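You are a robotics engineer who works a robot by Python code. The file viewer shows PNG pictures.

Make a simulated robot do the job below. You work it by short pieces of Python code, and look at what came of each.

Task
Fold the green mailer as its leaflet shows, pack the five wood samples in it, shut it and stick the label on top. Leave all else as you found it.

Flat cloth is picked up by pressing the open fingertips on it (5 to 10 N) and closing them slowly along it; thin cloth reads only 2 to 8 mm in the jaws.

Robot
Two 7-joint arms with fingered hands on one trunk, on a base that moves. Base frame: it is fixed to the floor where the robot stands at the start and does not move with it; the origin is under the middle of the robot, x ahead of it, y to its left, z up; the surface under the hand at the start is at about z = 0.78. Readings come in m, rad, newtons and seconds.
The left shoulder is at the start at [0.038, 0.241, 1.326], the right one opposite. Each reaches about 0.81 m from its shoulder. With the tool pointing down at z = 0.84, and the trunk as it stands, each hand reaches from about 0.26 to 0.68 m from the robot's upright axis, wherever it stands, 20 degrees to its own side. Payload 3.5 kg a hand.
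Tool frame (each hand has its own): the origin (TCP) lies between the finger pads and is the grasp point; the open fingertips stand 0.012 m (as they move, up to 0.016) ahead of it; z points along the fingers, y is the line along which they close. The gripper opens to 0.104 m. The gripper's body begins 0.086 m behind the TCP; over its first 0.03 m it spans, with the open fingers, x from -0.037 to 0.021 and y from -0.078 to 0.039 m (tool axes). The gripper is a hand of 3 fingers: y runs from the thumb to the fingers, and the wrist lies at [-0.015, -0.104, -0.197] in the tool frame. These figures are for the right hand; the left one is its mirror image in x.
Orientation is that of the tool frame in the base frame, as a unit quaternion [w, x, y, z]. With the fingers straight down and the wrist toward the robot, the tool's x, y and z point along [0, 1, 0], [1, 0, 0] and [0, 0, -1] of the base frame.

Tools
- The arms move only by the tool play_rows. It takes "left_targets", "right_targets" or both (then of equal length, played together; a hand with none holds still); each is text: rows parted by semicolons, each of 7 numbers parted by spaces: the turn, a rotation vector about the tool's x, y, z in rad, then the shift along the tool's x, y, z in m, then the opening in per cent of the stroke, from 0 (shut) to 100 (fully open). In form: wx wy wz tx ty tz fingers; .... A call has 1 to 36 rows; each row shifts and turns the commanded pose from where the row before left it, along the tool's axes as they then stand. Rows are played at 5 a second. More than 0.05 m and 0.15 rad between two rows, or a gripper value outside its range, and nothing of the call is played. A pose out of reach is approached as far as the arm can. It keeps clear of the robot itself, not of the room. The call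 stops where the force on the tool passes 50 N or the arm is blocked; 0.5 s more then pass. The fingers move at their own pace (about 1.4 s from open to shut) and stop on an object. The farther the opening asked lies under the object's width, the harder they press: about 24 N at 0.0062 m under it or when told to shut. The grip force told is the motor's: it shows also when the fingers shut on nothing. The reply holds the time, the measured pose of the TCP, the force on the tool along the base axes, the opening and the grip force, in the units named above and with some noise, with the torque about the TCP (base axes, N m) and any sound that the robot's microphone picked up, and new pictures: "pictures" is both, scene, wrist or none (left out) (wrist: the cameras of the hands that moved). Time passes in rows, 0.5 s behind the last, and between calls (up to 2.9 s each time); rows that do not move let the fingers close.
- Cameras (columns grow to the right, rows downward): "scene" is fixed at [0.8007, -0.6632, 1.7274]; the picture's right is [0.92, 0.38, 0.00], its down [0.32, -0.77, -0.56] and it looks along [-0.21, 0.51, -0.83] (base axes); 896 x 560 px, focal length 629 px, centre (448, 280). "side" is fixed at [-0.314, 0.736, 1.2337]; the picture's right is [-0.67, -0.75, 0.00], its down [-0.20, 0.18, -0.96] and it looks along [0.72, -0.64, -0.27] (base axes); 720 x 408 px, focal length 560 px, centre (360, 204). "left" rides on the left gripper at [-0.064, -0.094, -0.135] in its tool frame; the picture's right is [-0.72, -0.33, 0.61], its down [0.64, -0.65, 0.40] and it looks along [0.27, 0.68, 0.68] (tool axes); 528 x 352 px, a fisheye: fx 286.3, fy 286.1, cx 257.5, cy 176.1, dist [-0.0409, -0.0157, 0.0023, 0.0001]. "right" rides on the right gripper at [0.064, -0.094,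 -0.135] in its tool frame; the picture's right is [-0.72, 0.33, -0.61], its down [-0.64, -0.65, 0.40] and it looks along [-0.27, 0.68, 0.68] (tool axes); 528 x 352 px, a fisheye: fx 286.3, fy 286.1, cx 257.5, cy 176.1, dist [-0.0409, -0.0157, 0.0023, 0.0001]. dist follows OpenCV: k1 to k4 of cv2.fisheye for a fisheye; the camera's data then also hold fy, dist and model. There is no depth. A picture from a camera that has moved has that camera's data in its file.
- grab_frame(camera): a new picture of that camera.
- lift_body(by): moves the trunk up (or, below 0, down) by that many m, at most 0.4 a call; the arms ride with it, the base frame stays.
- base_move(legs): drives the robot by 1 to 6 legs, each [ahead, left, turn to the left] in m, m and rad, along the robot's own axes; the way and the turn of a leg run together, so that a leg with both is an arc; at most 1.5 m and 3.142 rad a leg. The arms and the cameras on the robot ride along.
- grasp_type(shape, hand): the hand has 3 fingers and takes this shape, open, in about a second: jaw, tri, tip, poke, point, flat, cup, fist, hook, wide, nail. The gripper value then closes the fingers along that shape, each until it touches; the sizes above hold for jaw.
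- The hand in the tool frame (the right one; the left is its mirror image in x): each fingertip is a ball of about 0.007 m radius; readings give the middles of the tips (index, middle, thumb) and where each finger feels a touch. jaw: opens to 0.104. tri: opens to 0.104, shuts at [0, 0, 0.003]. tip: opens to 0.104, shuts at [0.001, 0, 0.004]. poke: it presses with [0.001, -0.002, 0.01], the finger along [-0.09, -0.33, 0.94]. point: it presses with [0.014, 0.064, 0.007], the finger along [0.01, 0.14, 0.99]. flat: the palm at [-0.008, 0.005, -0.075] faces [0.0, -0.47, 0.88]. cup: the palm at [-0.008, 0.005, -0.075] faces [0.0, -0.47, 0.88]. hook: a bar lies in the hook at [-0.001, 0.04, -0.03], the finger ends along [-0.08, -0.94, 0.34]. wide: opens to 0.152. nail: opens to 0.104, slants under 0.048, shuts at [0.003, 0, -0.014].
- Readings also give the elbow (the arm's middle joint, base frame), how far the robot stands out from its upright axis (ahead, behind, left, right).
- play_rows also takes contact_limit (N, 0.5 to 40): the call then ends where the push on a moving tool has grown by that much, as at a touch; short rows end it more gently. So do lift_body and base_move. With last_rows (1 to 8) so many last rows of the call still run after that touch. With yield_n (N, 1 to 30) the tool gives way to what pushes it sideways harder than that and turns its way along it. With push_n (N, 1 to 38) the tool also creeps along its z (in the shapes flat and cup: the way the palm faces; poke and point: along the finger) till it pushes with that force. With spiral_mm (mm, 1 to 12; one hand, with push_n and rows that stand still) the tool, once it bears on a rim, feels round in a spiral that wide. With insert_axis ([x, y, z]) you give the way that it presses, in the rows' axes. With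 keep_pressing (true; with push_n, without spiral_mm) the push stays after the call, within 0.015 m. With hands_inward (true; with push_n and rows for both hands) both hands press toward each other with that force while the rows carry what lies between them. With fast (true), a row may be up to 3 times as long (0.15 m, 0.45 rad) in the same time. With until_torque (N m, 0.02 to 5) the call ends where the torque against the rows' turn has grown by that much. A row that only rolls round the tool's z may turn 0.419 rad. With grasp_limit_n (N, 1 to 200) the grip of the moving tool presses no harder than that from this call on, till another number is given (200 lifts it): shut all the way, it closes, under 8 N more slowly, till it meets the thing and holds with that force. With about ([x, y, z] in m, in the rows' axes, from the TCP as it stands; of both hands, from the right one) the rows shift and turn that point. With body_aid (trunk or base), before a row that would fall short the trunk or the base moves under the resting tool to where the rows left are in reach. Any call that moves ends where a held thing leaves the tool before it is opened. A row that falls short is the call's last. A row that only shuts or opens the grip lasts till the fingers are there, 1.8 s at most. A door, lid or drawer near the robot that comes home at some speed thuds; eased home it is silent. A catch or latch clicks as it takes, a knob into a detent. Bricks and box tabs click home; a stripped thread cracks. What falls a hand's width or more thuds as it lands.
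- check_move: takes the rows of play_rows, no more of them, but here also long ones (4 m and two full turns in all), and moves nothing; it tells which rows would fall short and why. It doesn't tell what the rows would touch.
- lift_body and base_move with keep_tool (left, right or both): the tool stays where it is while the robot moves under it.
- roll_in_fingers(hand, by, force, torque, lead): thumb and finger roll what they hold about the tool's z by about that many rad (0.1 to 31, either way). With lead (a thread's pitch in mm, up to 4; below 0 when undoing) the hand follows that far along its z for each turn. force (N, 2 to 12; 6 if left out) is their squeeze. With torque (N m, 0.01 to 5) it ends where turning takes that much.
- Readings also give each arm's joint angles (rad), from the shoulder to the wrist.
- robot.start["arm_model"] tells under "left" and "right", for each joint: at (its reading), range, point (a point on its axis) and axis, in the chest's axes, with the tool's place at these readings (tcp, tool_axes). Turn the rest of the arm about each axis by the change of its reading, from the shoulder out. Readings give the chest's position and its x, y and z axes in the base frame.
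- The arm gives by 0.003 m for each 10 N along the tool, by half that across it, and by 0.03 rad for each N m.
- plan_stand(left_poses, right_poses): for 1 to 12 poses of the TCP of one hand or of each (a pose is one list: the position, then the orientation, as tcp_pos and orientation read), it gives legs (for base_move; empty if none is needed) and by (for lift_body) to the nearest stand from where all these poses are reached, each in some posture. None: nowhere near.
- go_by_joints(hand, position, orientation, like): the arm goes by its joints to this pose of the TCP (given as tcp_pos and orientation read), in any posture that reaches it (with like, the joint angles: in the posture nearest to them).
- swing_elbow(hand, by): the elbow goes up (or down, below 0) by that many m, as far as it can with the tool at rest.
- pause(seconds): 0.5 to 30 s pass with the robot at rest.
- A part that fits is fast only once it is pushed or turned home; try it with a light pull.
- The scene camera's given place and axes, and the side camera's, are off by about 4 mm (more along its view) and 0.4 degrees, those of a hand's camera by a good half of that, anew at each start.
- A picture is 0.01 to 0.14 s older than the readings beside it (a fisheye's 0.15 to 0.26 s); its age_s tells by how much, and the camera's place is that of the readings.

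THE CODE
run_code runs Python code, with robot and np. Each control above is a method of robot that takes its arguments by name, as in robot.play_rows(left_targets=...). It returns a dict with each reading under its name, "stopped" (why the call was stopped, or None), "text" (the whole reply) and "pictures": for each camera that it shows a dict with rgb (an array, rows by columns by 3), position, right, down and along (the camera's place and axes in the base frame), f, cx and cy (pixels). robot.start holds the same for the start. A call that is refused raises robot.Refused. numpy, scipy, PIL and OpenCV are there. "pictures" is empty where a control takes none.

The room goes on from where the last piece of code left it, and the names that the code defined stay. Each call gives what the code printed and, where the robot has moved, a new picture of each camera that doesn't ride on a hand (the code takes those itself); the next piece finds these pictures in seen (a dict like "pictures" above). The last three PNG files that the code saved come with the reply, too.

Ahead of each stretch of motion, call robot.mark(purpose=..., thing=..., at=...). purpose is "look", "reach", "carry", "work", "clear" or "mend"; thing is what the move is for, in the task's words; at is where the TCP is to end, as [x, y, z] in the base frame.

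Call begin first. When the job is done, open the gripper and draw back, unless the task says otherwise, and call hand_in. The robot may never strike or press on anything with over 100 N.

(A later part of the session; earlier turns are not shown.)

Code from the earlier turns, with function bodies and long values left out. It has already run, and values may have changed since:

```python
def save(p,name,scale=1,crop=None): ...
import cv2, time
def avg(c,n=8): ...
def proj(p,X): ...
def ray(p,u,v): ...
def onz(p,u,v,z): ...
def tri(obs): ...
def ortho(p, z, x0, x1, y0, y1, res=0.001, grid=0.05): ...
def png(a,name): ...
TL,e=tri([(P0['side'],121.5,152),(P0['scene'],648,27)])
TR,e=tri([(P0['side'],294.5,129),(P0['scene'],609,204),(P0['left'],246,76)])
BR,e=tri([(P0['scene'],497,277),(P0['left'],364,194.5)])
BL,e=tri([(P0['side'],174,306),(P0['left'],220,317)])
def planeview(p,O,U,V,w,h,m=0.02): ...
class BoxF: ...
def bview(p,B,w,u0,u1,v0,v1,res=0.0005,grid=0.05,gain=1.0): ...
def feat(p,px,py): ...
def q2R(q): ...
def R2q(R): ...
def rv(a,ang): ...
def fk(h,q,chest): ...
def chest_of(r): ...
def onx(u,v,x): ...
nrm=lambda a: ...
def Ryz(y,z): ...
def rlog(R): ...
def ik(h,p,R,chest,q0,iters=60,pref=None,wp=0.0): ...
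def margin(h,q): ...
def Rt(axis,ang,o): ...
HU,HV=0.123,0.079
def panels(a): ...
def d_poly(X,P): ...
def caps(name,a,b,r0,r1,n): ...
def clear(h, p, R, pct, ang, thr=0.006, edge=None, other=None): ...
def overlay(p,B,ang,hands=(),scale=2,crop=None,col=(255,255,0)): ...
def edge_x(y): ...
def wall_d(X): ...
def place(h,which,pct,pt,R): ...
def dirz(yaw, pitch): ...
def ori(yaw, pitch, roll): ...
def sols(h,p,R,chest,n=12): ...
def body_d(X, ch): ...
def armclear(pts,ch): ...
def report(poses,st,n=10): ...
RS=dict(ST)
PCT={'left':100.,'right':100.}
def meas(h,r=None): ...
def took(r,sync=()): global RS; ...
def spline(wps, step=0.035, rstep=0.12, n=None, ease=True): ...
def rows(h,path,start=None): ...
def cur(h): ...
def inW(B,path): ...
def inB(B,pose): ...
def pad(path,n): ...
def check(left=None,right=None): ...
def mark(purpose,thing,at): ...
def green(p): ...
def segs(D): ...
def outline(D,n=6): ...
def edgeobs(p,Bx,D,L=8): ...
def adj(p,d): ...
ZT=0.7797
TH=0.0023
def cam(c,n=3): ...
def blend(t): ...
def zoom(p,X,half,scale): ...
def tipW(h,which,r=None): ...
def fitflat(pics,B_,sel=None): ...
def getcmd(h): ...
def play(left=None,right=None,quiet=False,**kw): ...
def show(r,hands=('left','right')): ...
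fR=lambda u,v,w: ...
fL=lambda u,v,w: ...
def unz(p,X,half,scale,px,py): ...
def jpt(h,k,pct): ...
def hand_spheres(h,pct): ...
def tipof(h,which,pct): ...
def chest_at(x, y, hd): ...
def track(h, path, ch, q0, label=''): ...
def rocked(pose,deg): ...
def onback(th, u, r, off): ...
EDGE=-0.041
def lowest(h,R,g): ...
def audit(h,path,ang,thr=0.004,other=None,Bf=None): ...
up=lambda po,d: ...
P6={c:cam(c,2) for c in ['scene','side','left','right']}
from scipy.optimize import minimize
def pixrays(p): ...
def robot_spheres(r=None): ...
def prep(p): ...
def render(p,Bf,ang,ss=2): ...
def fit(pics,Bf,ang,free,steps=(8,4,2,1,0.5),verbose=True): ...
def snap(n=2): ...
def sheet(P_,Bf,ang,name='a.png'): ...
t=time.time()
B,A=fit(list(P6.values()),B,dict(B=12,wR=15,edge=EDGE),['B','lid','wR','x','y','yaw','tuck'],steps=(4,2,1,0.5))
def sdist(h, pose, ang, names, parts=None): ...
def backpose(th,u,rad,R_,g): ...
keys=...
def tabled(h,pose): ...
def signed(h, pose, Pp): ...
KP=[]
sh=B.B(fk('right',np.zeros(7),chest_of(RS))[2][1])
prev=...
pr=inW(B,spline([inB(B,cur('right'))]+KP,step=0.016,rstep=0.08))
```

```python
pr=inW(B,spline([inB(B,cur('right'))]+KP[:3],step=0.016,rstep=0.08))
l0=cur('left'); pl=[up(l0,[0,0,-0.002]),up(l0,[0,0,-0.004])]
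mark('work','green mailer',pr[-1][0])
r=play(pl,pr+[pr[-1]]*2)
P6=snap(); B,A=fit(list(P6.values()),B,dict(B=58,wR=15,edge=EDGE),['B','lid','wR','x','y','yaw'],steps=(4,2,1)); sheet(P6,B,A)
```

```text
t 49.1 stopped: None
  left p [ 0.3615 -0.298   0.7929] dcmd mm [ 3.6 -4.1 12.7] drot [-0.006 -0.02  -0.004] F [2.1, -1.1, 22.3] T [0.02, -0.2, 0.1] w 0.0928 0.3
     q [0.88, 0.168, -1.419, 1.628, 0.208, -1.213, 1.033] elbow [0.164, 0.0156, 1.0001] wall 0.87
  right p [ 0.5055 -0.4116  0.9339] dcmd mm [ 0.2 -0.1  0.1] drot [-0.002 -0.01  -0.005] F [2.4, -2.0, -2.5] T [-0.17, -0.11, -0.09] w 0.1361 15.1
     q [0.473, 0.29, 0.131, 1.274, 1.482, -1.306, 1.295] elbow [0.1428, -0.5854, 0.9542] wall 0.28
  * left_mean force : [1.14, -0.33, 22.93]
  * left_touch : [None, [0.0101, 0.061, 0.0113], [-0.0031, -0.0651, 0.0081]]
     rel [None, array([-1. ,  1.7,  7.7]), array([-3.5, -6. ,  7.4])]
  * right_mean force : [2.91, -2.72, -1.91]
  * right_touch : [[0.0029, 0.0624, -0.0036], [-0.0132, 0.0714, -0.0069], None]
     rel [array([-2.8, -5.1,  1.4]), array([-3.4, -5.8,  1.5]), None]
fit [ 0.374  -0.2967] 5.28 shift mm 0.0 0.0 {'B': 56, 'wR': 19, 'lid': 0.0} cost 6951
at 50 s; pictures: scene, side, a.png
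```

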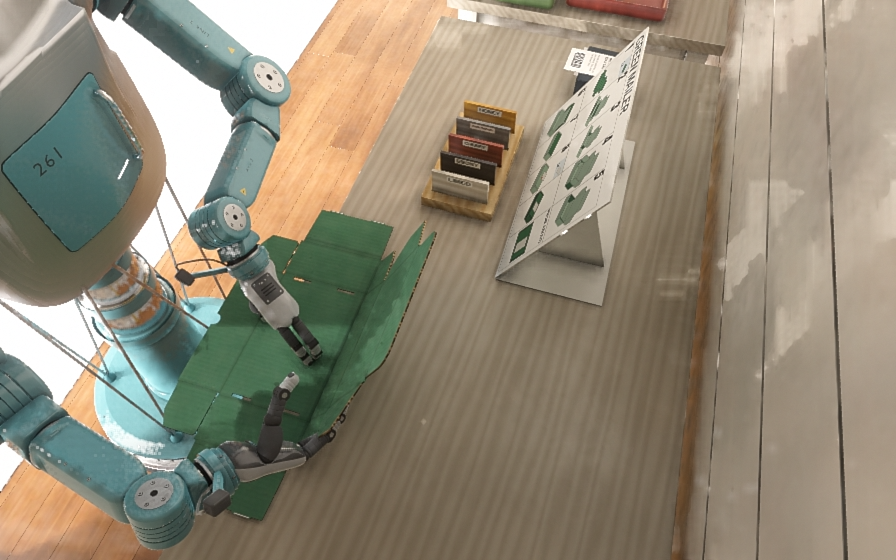

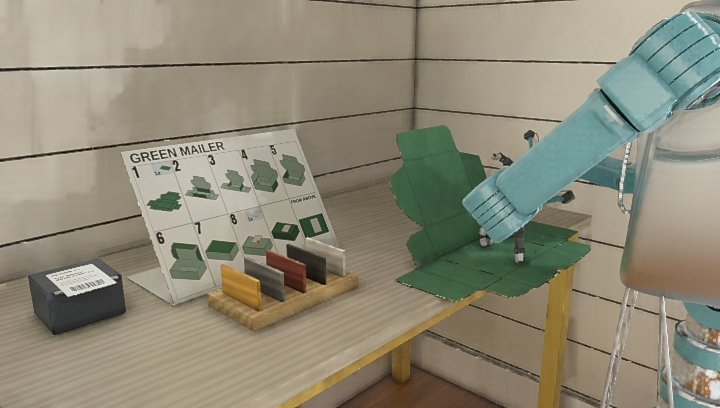

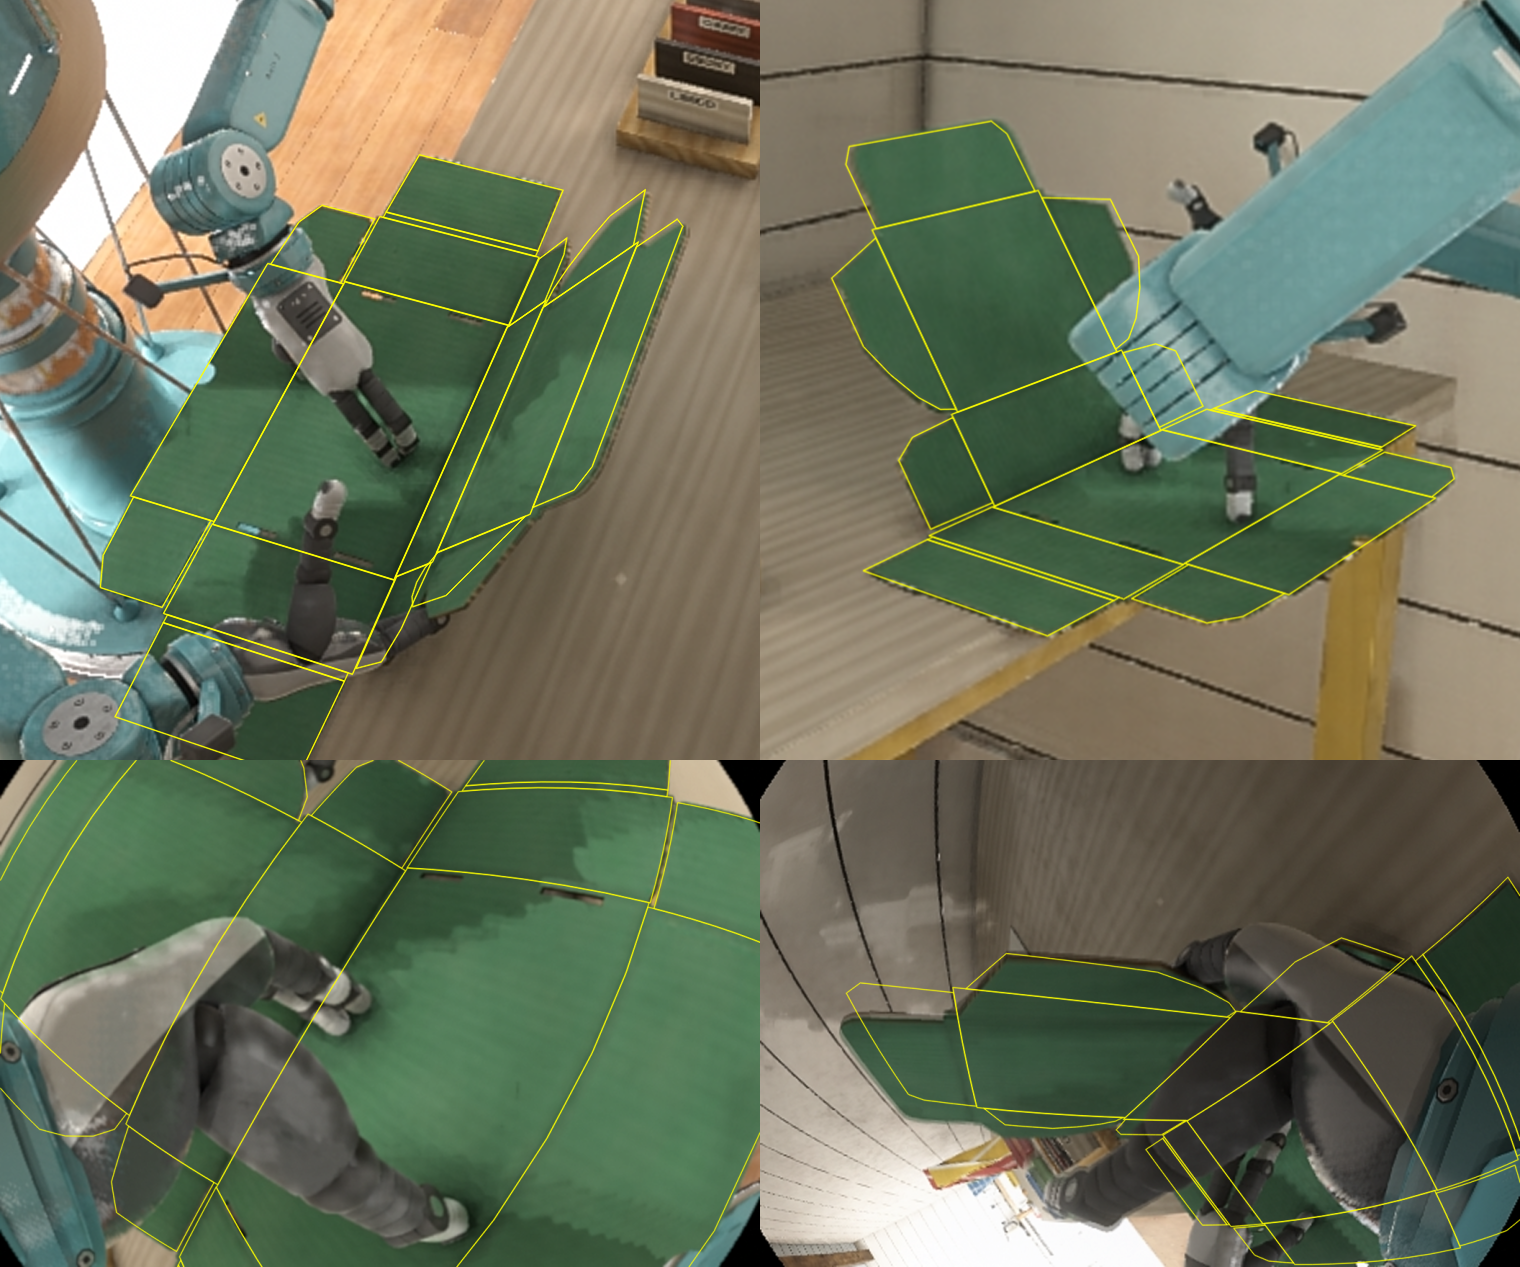

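```python
B,A=fit(list(P6.values()),B,dict(B=60,wR=5,edge=EDGE),['B','lid','wR','tuck'],steps=(2,1,0.5)); sheet(P6,B,A)
print(RS['right_fingertips'],RS['left_fingertips']); print([B.B(tipW('right',k)) for k in ['idx','mid','th']],[B.B(tipW('left',k)) for k in ['idx','mid','th']])
```

```text
fit [ 0.374  -0.2967] 5.28 shift mm 0.0 0.0 {'B': 54, 'wR': 19, 'tuck': -5, 'lid': 4.0} cost 6826
[[0.0057, 0.0675, -0.005], [-0.0098, 0.0772, -0.0084], [0.001, -0.0647, -0.0016]] [[-0.0063, 0.059, 0.0031], [0.0111, 0.0593, 0.0036], [0.0004, -0.0591, 0.0007]]
[array([0.1217, 0.1578, 0.0977]), array([0.1182, 0.1489, 0.0818]), array([0.1392, 0.0886, 0.2092])] [array([0.031 , 0.0382, 0.0119]), array([0.0154, 0.0459, 0.0114]), array([-0.0254, -0.0658,  0.0107])]
at 50 s; pictures: a.png
```

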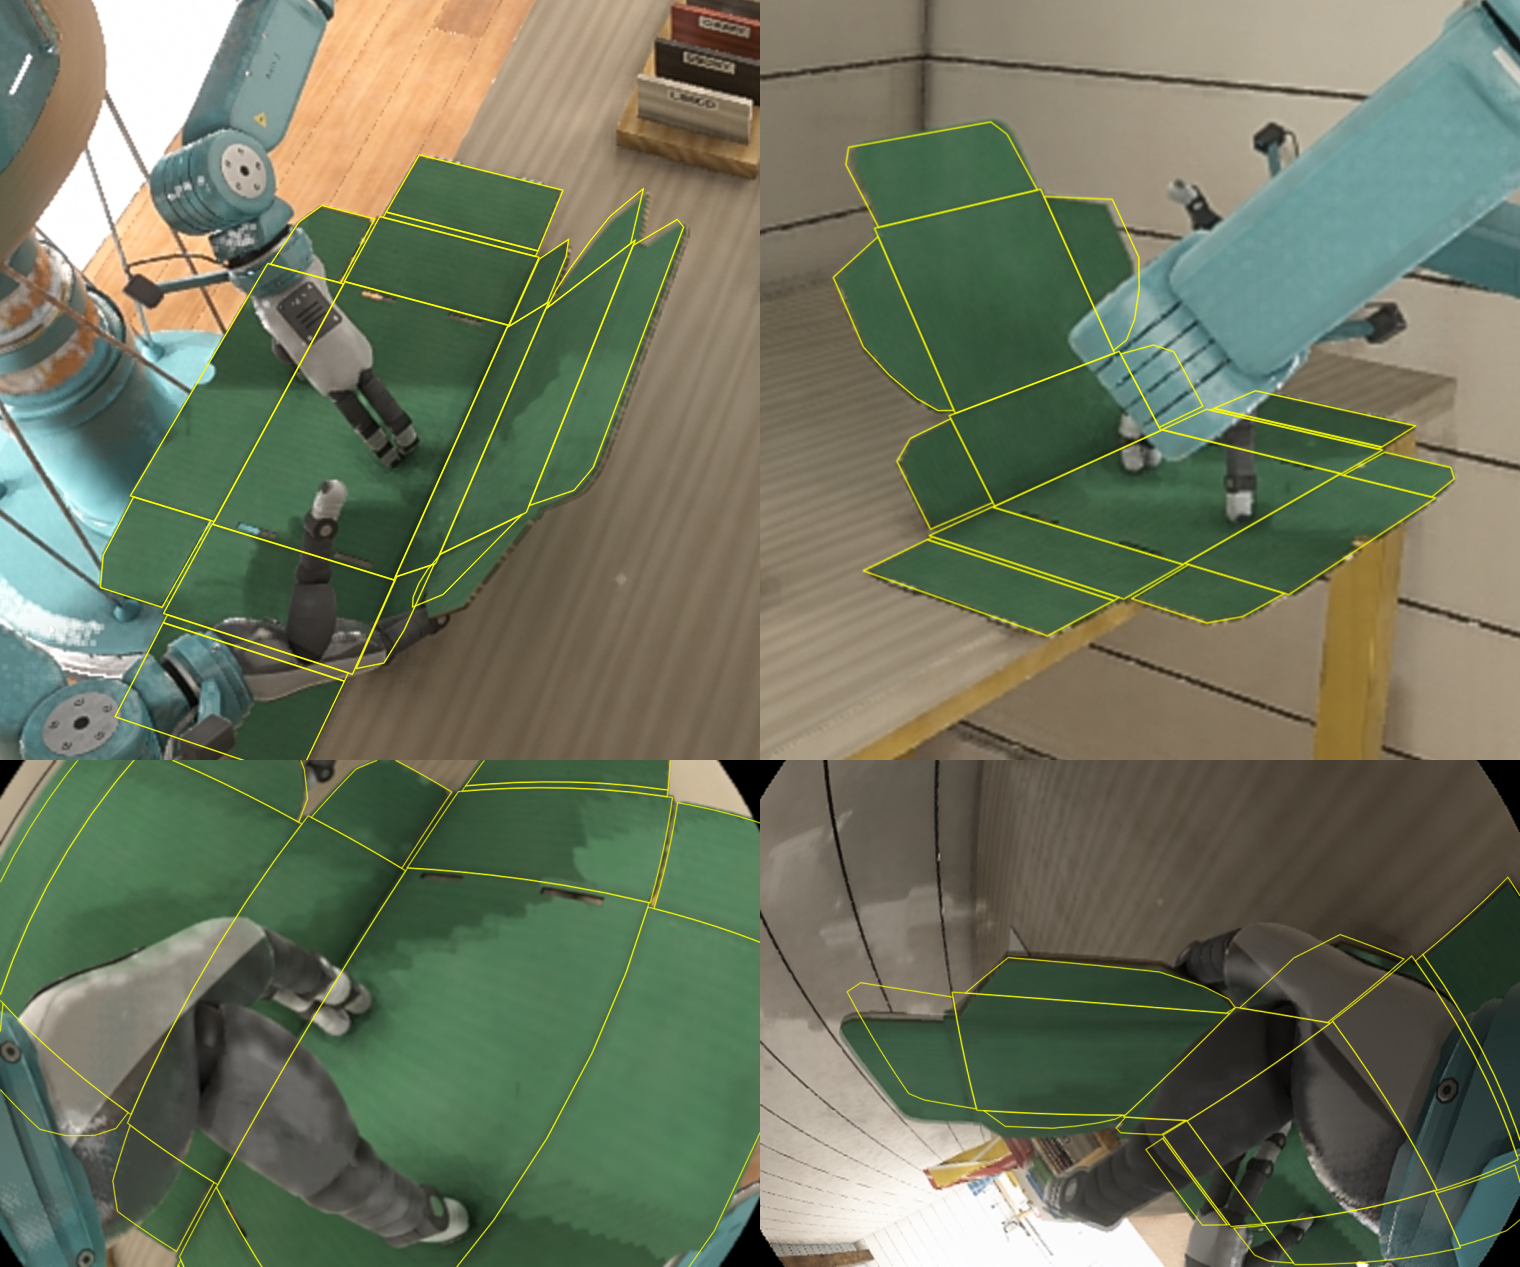

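```python
save(P6['scene'],'a.png',4,(250,200,470,480)); save(P6['side'],'b.png',5,(370,110,560,300)); save(P6['right'],'c.png',3)
```

```text
at 50 s; pictures: a.png, b.png, c.png
```

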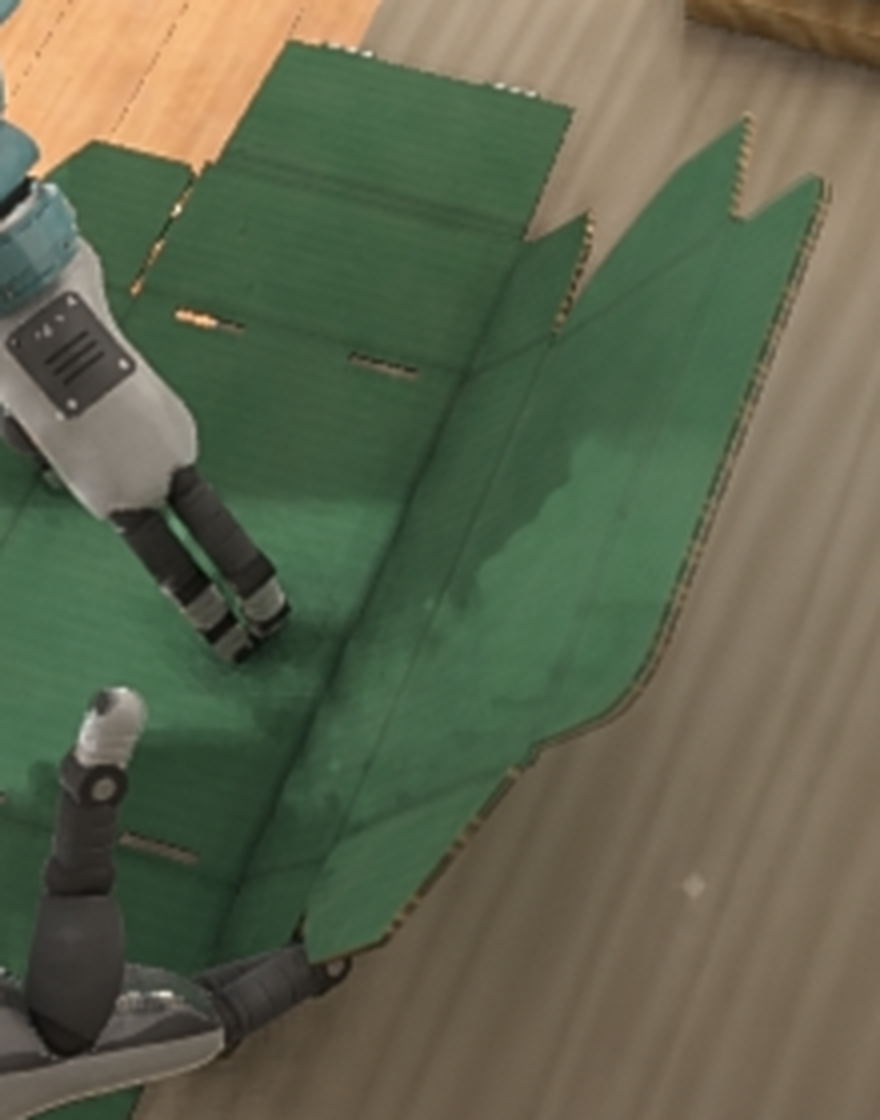

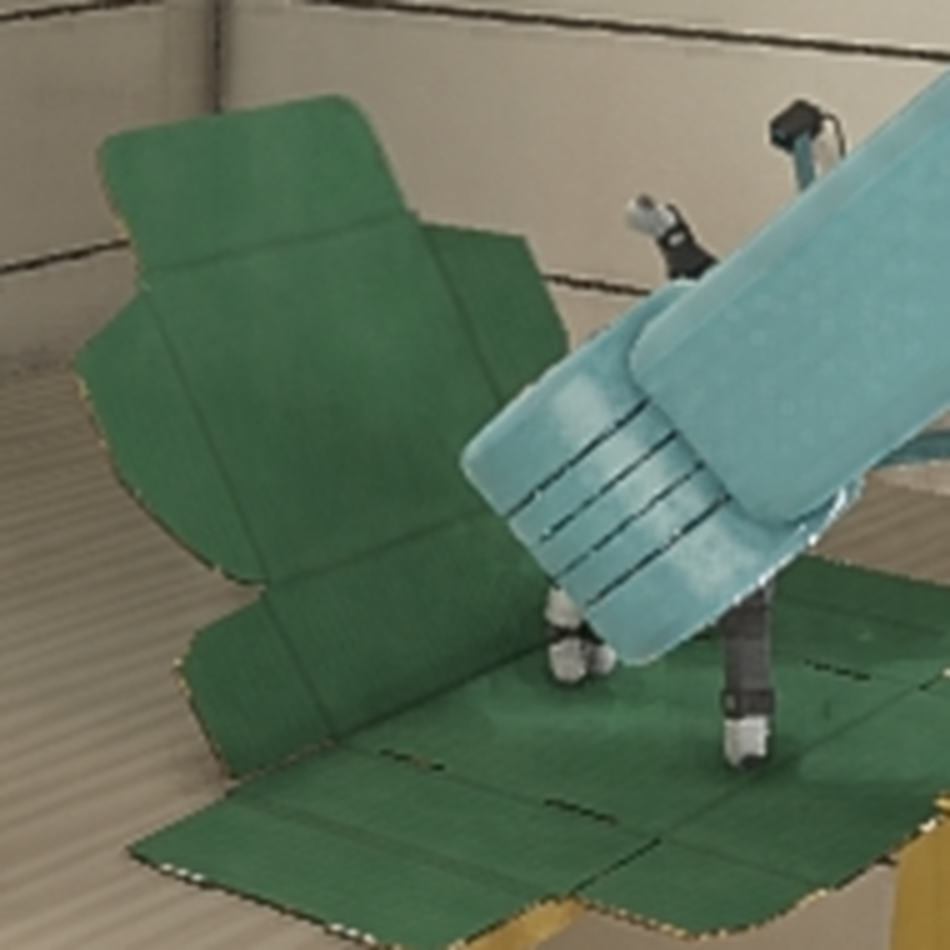

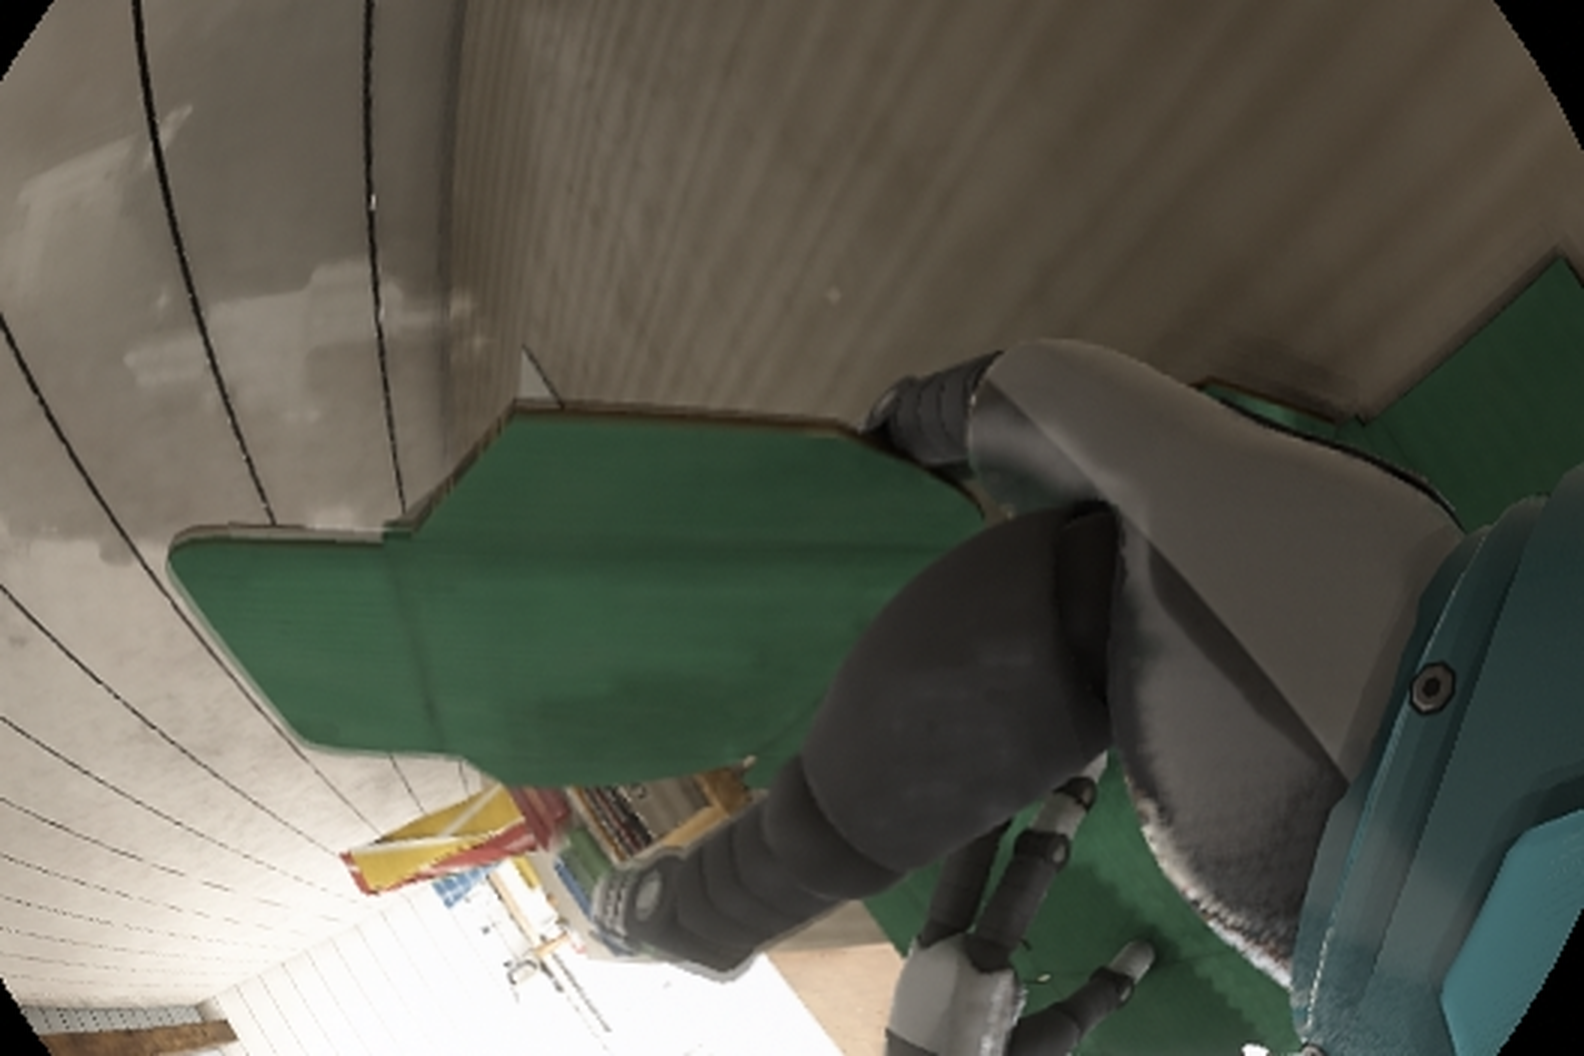

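```python
s_=lambda x,y:(P6['scene'],250+(x+0.5)/4-0.5,200+(y+0.5)/4-0.5)
d_=lambda x,y:(P6['side'],370+(x+0.5)/5-0.5,110+(y+0.5)/5-0.5)
r_=lambda x,y:(P6['right'],(x+0.5)/3-0.5,(y+0.5)/3-0.5)
for k,o in dict(wRtop=[s_(383,943),d_(525,236),r_(515,408)],wRlow=[s_(310,962),d_(568,338),r_(840,428)],lidR=[s_(535,757),d_(417,211),r_(385,532)],wLtop=[s_(748,114),d_(76,357)],lidL=[s_(738,218),d_(140,287)]).items():
    X,e=tri(o); b=B.B(X); print(k,b,'r %.3f ang %.1f'%(np.hypot(b[1]-HV,b[2]),np.degrees(np.arctan2(b[2],b[1]-HV))),e)
    if len(o)==3:
        b=B.B(tri(o[:2])[0]); print('    fixed cams only',b,'r %.3f ang %.1f'%(np.hypot(b[1]-HV,b[2]),np.degrees(np.arctan2(b[2],b[1]-HV))))
print(B.B(P6['right']['position']))
```

```text
wRtop [0.1748 0.1796 0.1754] r 0.202 ang 60.2 [array([-4.7, -4. ]), array([-1.2, -0.3]), array([  1.7, -12.3])]
    fixed cams only [0.1793 0.1834 0.1735] r 0.202 ang 59.0
wRlow [0.1742 0.1482 0.1247] r 0.143 ang 61.0 [array([-2.7, -2.6]), array([-0.6, -0. ]), array([ 0.4, -7.5])]
    fixed cams only [0.1772 0.1508 0.1237] r 0.143 ang 59.9
lidR [0.1092 0.2053 0.196 ] r 0.233 ang 57.2 [array([-6.8, -4.6]), array([-1.5, -0.9]), array([  2.2, -12.3])]
    fixed cams only [0.1143 0.2106 0.1926] r 0.233 ang 55.7
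wLtop [-0.1737  0.1928  0.1686] r 0.203 ang 56.0 [array([-1.7,  0.7]), array([-1.3, -0.4])]
lidL [-0.1111  0.2085  0.1883] r 0.229 ang 55.5 [array([-2.2,  0.9]), array([-1.5, -0.4])]
[0.2933 0.0974 0.2229]
at 50 s; pictures: none, as the robot has not moved
```

```python
X,e=tri([s_(117,712),d_(643,211)]); print(B.B(X),B.B(tipW('right','th')),e)
X,e=tri([(P6['scene'],216,500),d_(797,125)]); p,R=meas('right'); print('cam body in tool',R.T@(X-p),e)
print(R.T@(P6['right']['position']-p), R.T@P6['right']['along'],R.T@P6['right']['right'])
raw=robot.grab_frame(camera='right'); print(raw['text']); q=raw['pictures']['right']; print(R.T@(q['position']-p),R.T@q['along'],R.T@q['right'])
pf,Rf,_,_=fk('right',RS['right_joint angles'],chest_of(RS)); print(pf-p,rlog(Rf@R.T))
png(overlay(P6['right'],B,dict(B=55.6,wR=10),[('left',*meas('left'),100),('right',*meas('right'),88)],3),'c.png')
```

```text
[0.1399 0.0868 0.2047] [0.1392 0.0886 0.2092] [array([ 1.6, -0.2]), array([ 0.8, -0.1])]
cam body in tool [ 0.066  -0.1067 -0.1483] [array([-0.3,  0. ]), array([-0.1, -0. ])]
[ 0.0647 -0.0978 -0.139 ] [-0.2751  0.6822  0.6774] [-0.719   0.3219 -0.616 ]
taken
[ 0.0648 -0.0936 -0.1355] [-0.2754  0.6779  0.6816] [-0.7193  0.3251 -0.614 ]
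[-0.0009 -0.0012 -0.0004] [0.0009 0.0006 0.0026]
at 52 s; pictures: c.png
```

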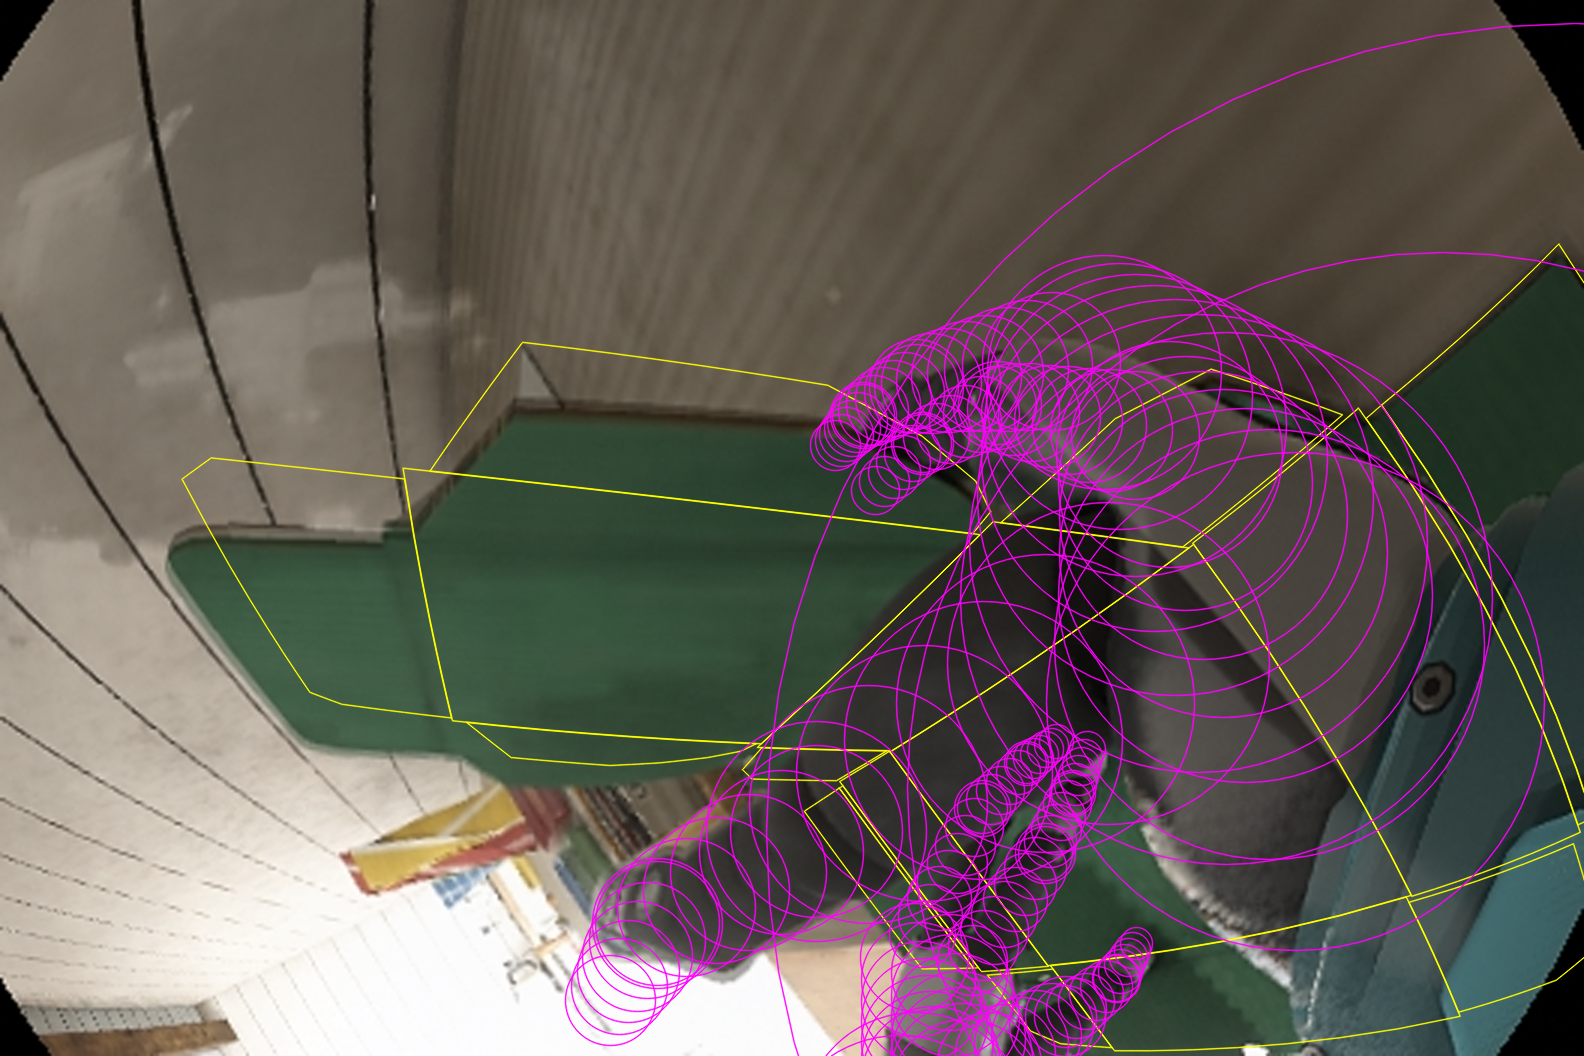

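```python
def snap(n=2):
    # lets things settle first: time runs on between calls till all is at rest
    for i in range(3): robot.grab_frame(camera='left')
    return {c:cam(c,n) for c in ['left','right','scene','side']}
P6=snap(); B,A=fit(list(P6.values()),B,dict(B=59,wR=10,edge=EDGE),['B','lid','wR','tuck'],steps=(2,1,0.5)); sheet(P6,B,A)
print(robot.check_move(right_targets='0 0 0 0 0 0 75')['text'])
```

```text
fit [ 0.374  -0.2967] 5.28 shift mm 0.0 0.0 {'B': 61.5, 'wR': 11, 'lid': 0.2, 'tuck': 4} cost 3941
every row is in reach
right fingertips at the last pose, as now bent (base frame): [[0.54, -0.399, 0.882], [0.526, -0.394, 0.875], [0.475, -0.426, 0.988]]
at 57 s; pictures: scene, side, a.png
```

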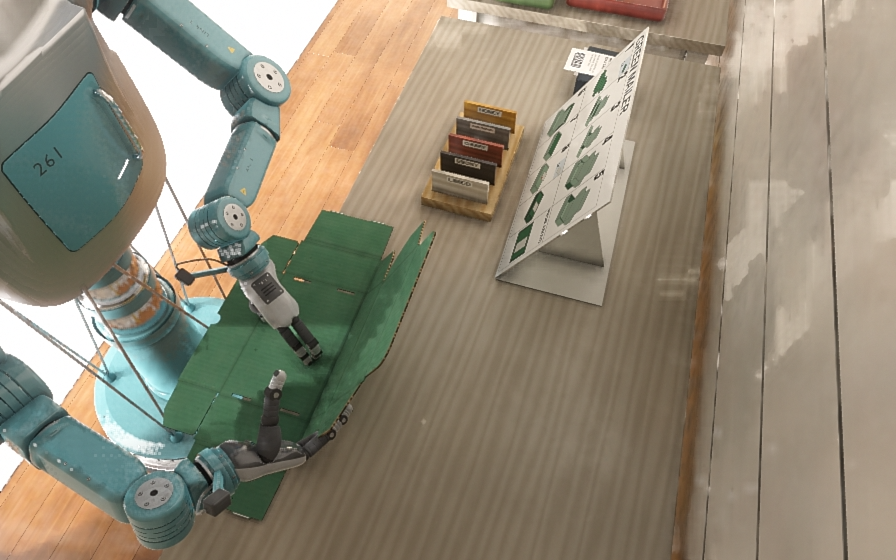

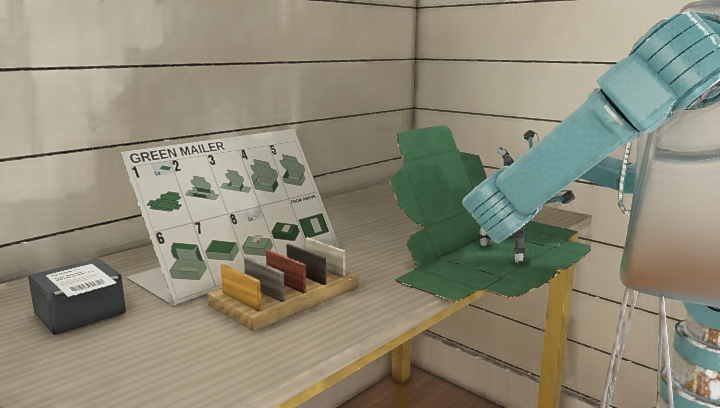

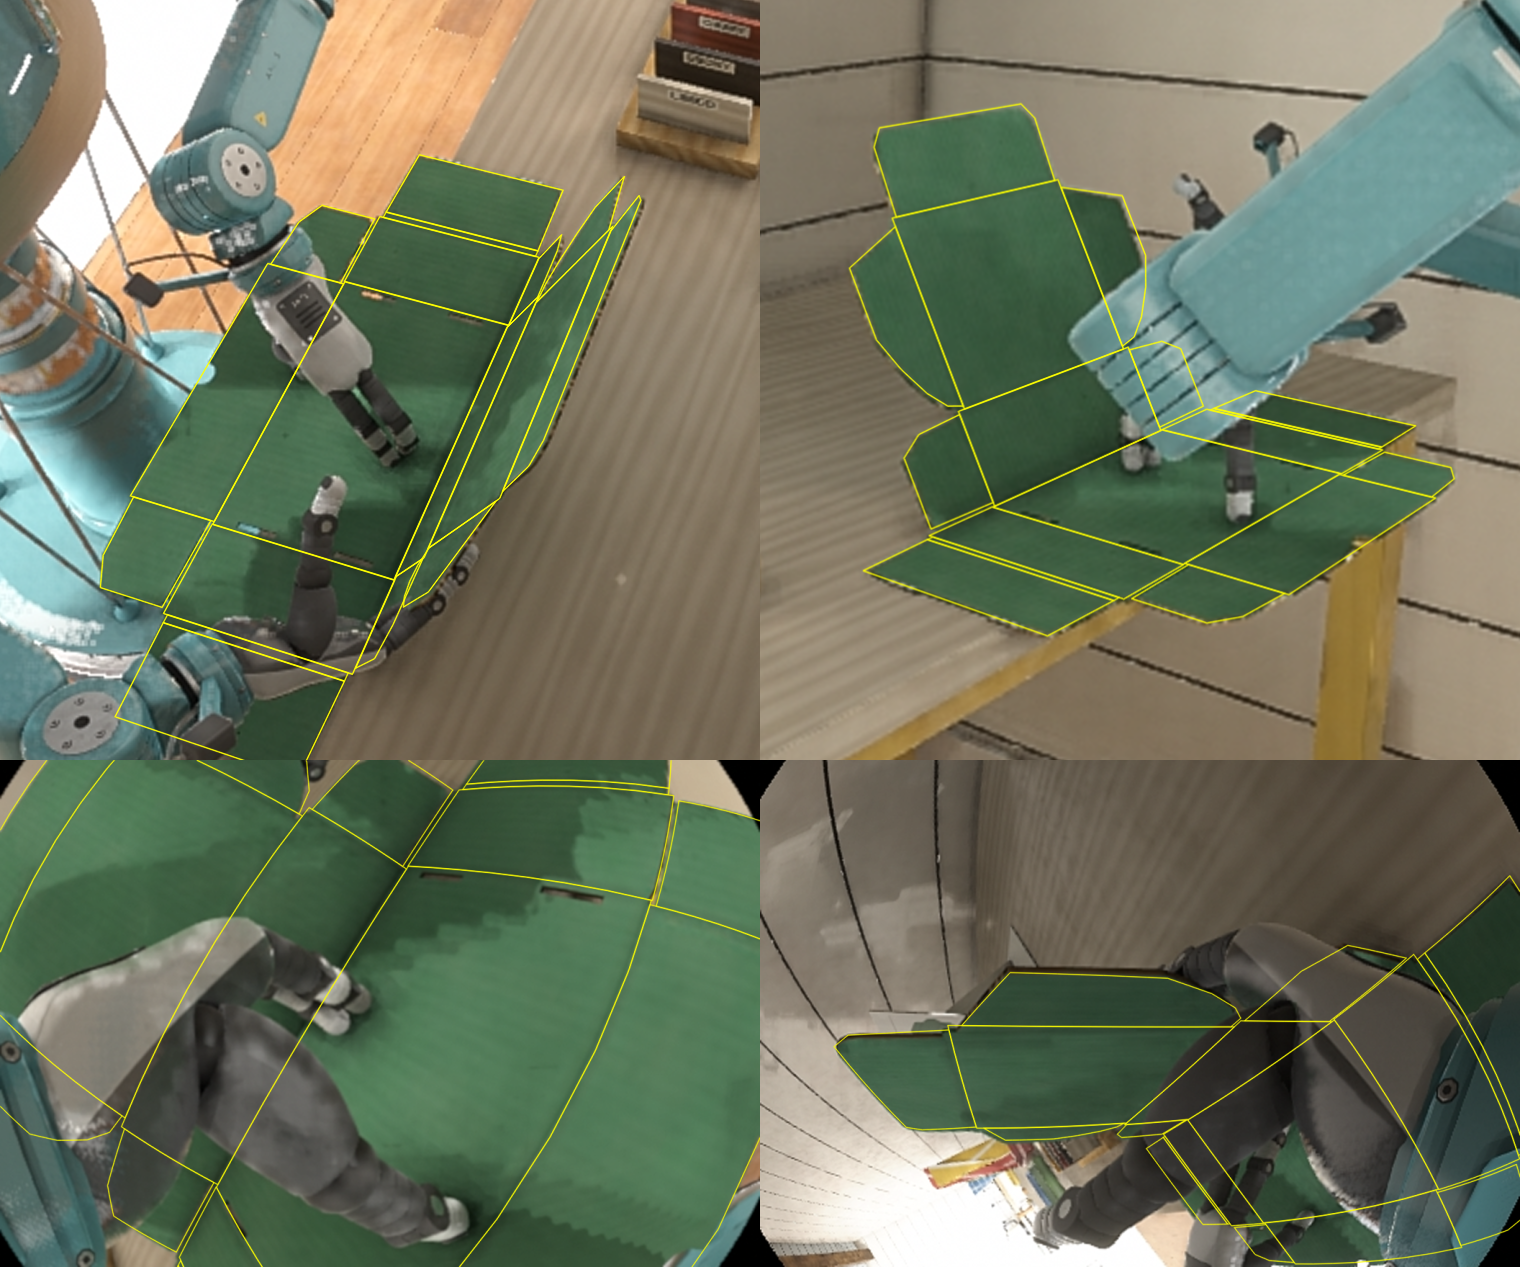

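```python
g=PCT['right']
K2=[backpose(80,0.116,0.124,ori(-83,-17,149),g),backpose(103,0.114,0.122,ori(-91,-14,141),g)]
for po,th in zip(K2,(80,103)): print(clear('right',*po,dict(B=th,wR=11),0.006,edge=EDGE,other=inB(B,cur('left'))))
pr=inW(B,spline([inB(B,cur('right'))]+K2,step=0.016,rstep=0.08))
back=backpose(80,0.114,0.122,ori(-91,-14,141),g)
pb=inW(B,spline([K2[-1],back],step=0.016))
mark('work','green mailer',pr[-1][0])
r=play(right=pr+[pr[-1]]*2)
P6={c:cam(c,1) for c in ['scene','side']}; _,A=fit(list(P6.values()),B,dict(B=103,wR=10,edge=EDGE),['B','lid'],steps=(2,1,0.5))
r=play(right=pb+[pb[-1]]*2)
P6=snap(); B,A=fit(list(P6.values()),B,dict(B=90,wR=10,edge=EDGE),['B','lid','wR','x','y','yaw'],steps=(4,2,1,0.5)); sheet(P6,B,A)
```

```text
['mid3-lid -0', 'mid3-wR 0']
['mid3-lid -0', 'mid3-wR 0']
t 59.3 stopped: None
  left p [ 0.3598 -0.2986  0.7929] dcmd mm [ 1.9 -4.7 12.7] drot [-0.007 -0.019 -0.006] F [0.3, 0.1, 22.6] T [0.03, -0.1, -0.1] w 0.0929 0.1
     q [0.88, 0.168, -1.419, 1.63, 0.213, -1.213, 1.031] elbow [0.1652, 0.0167, 0.9989] wall 0.87
  right p [ 0.415 -0.418  0.948] dcmd mm [ 0.2  0.5 -0.3] drot [-0.004 -0.002  0.003] F [1.9, -0.3, -1.6] T [-0.02, -0.11, -0.02] w 0.1139 0.0
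     q [0.26, 0.344, 0.183, 1.574, 1.576, -1.417, 1.141] elbow [0.0863, -0.6074, 0.9422] wall 0.26
  * left_mean force : [-0.29, 0.35, 22.94]
  * left_touch : [None, [0.0105, 0.0622, 0.0111], [-0.0034, -0.0646, 0.0088]]
     rel [None, array([-0.6,  2.9,  7.5]), array([-3.8, -7.3,  7.6])]
  * right_mean force : [2.15, 0.24, -0.94]
  * right_touch : [None, [-0.0153, 0.062, -0.0005], None]
     rel [None, array([-4.4, -0.3, -1. ]), None]
fit [ 0.374  -0.2967] 5.28 shift mm 0.0 0.0 {'B': 106.5, 'wR': 10, 'lid': -0.8} cost 2153
t 62.7 stopped: None
  left p [ 0.3597 -0.2987  0.793 ] dcmd mm [ 1.8 -4.8 12.8] drot [-0.006 -0.018 -0.008] F [-0.1, 0.9, 24.0] T [0.02, -0.18, -0.1] w 0.0929 0.1
     q [0.88, 0.169, -1.419, 1.63, 0.211, -1.213, 1.03] elbow [0.1652, 0.0167, 0.9989] wall 0.87
  right p [ 0.4587 -0.4154  0.9411] dcmd mm [-0.7 -1.1 -0.3] drot [-0.001 -0.001  0.003] F [1.4, 0.1, 0.3] T [-0.02, -0.07, -0.07] w 0.1137 0.0
     q [0.421, 0.337, 0.129, 1.351, 1.559, -1.415, 1.066] elbow [0.1295, -0.5923, 0.9534] wall 0.27
  * left_mean force : [0.1, 0.48, 22.56]
  * left_touch : [None, [0.01, 0.0619, 0.011], [-0.003, -0.0638, 0.008]]
     rel [None, array([-1.1,  2.6,  7.4]), array([-3.4, -6.5,  6.8])]
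  * right_mean force : [1.07, 0.18, 0.2]
  * right_touch : [None, [-0.0155, 0.061, 0.0016], None]
     rel [None, array([-4.3, -4.3,  0.5]), None]
fit [ 0.3745 -0.2967] 5.18 shift mm 0.0 0.5 {'B': 83, 'wR': 6, 'lid': -1.5} cost 4215
at 64 s; pictures: scene, side, a.png
```

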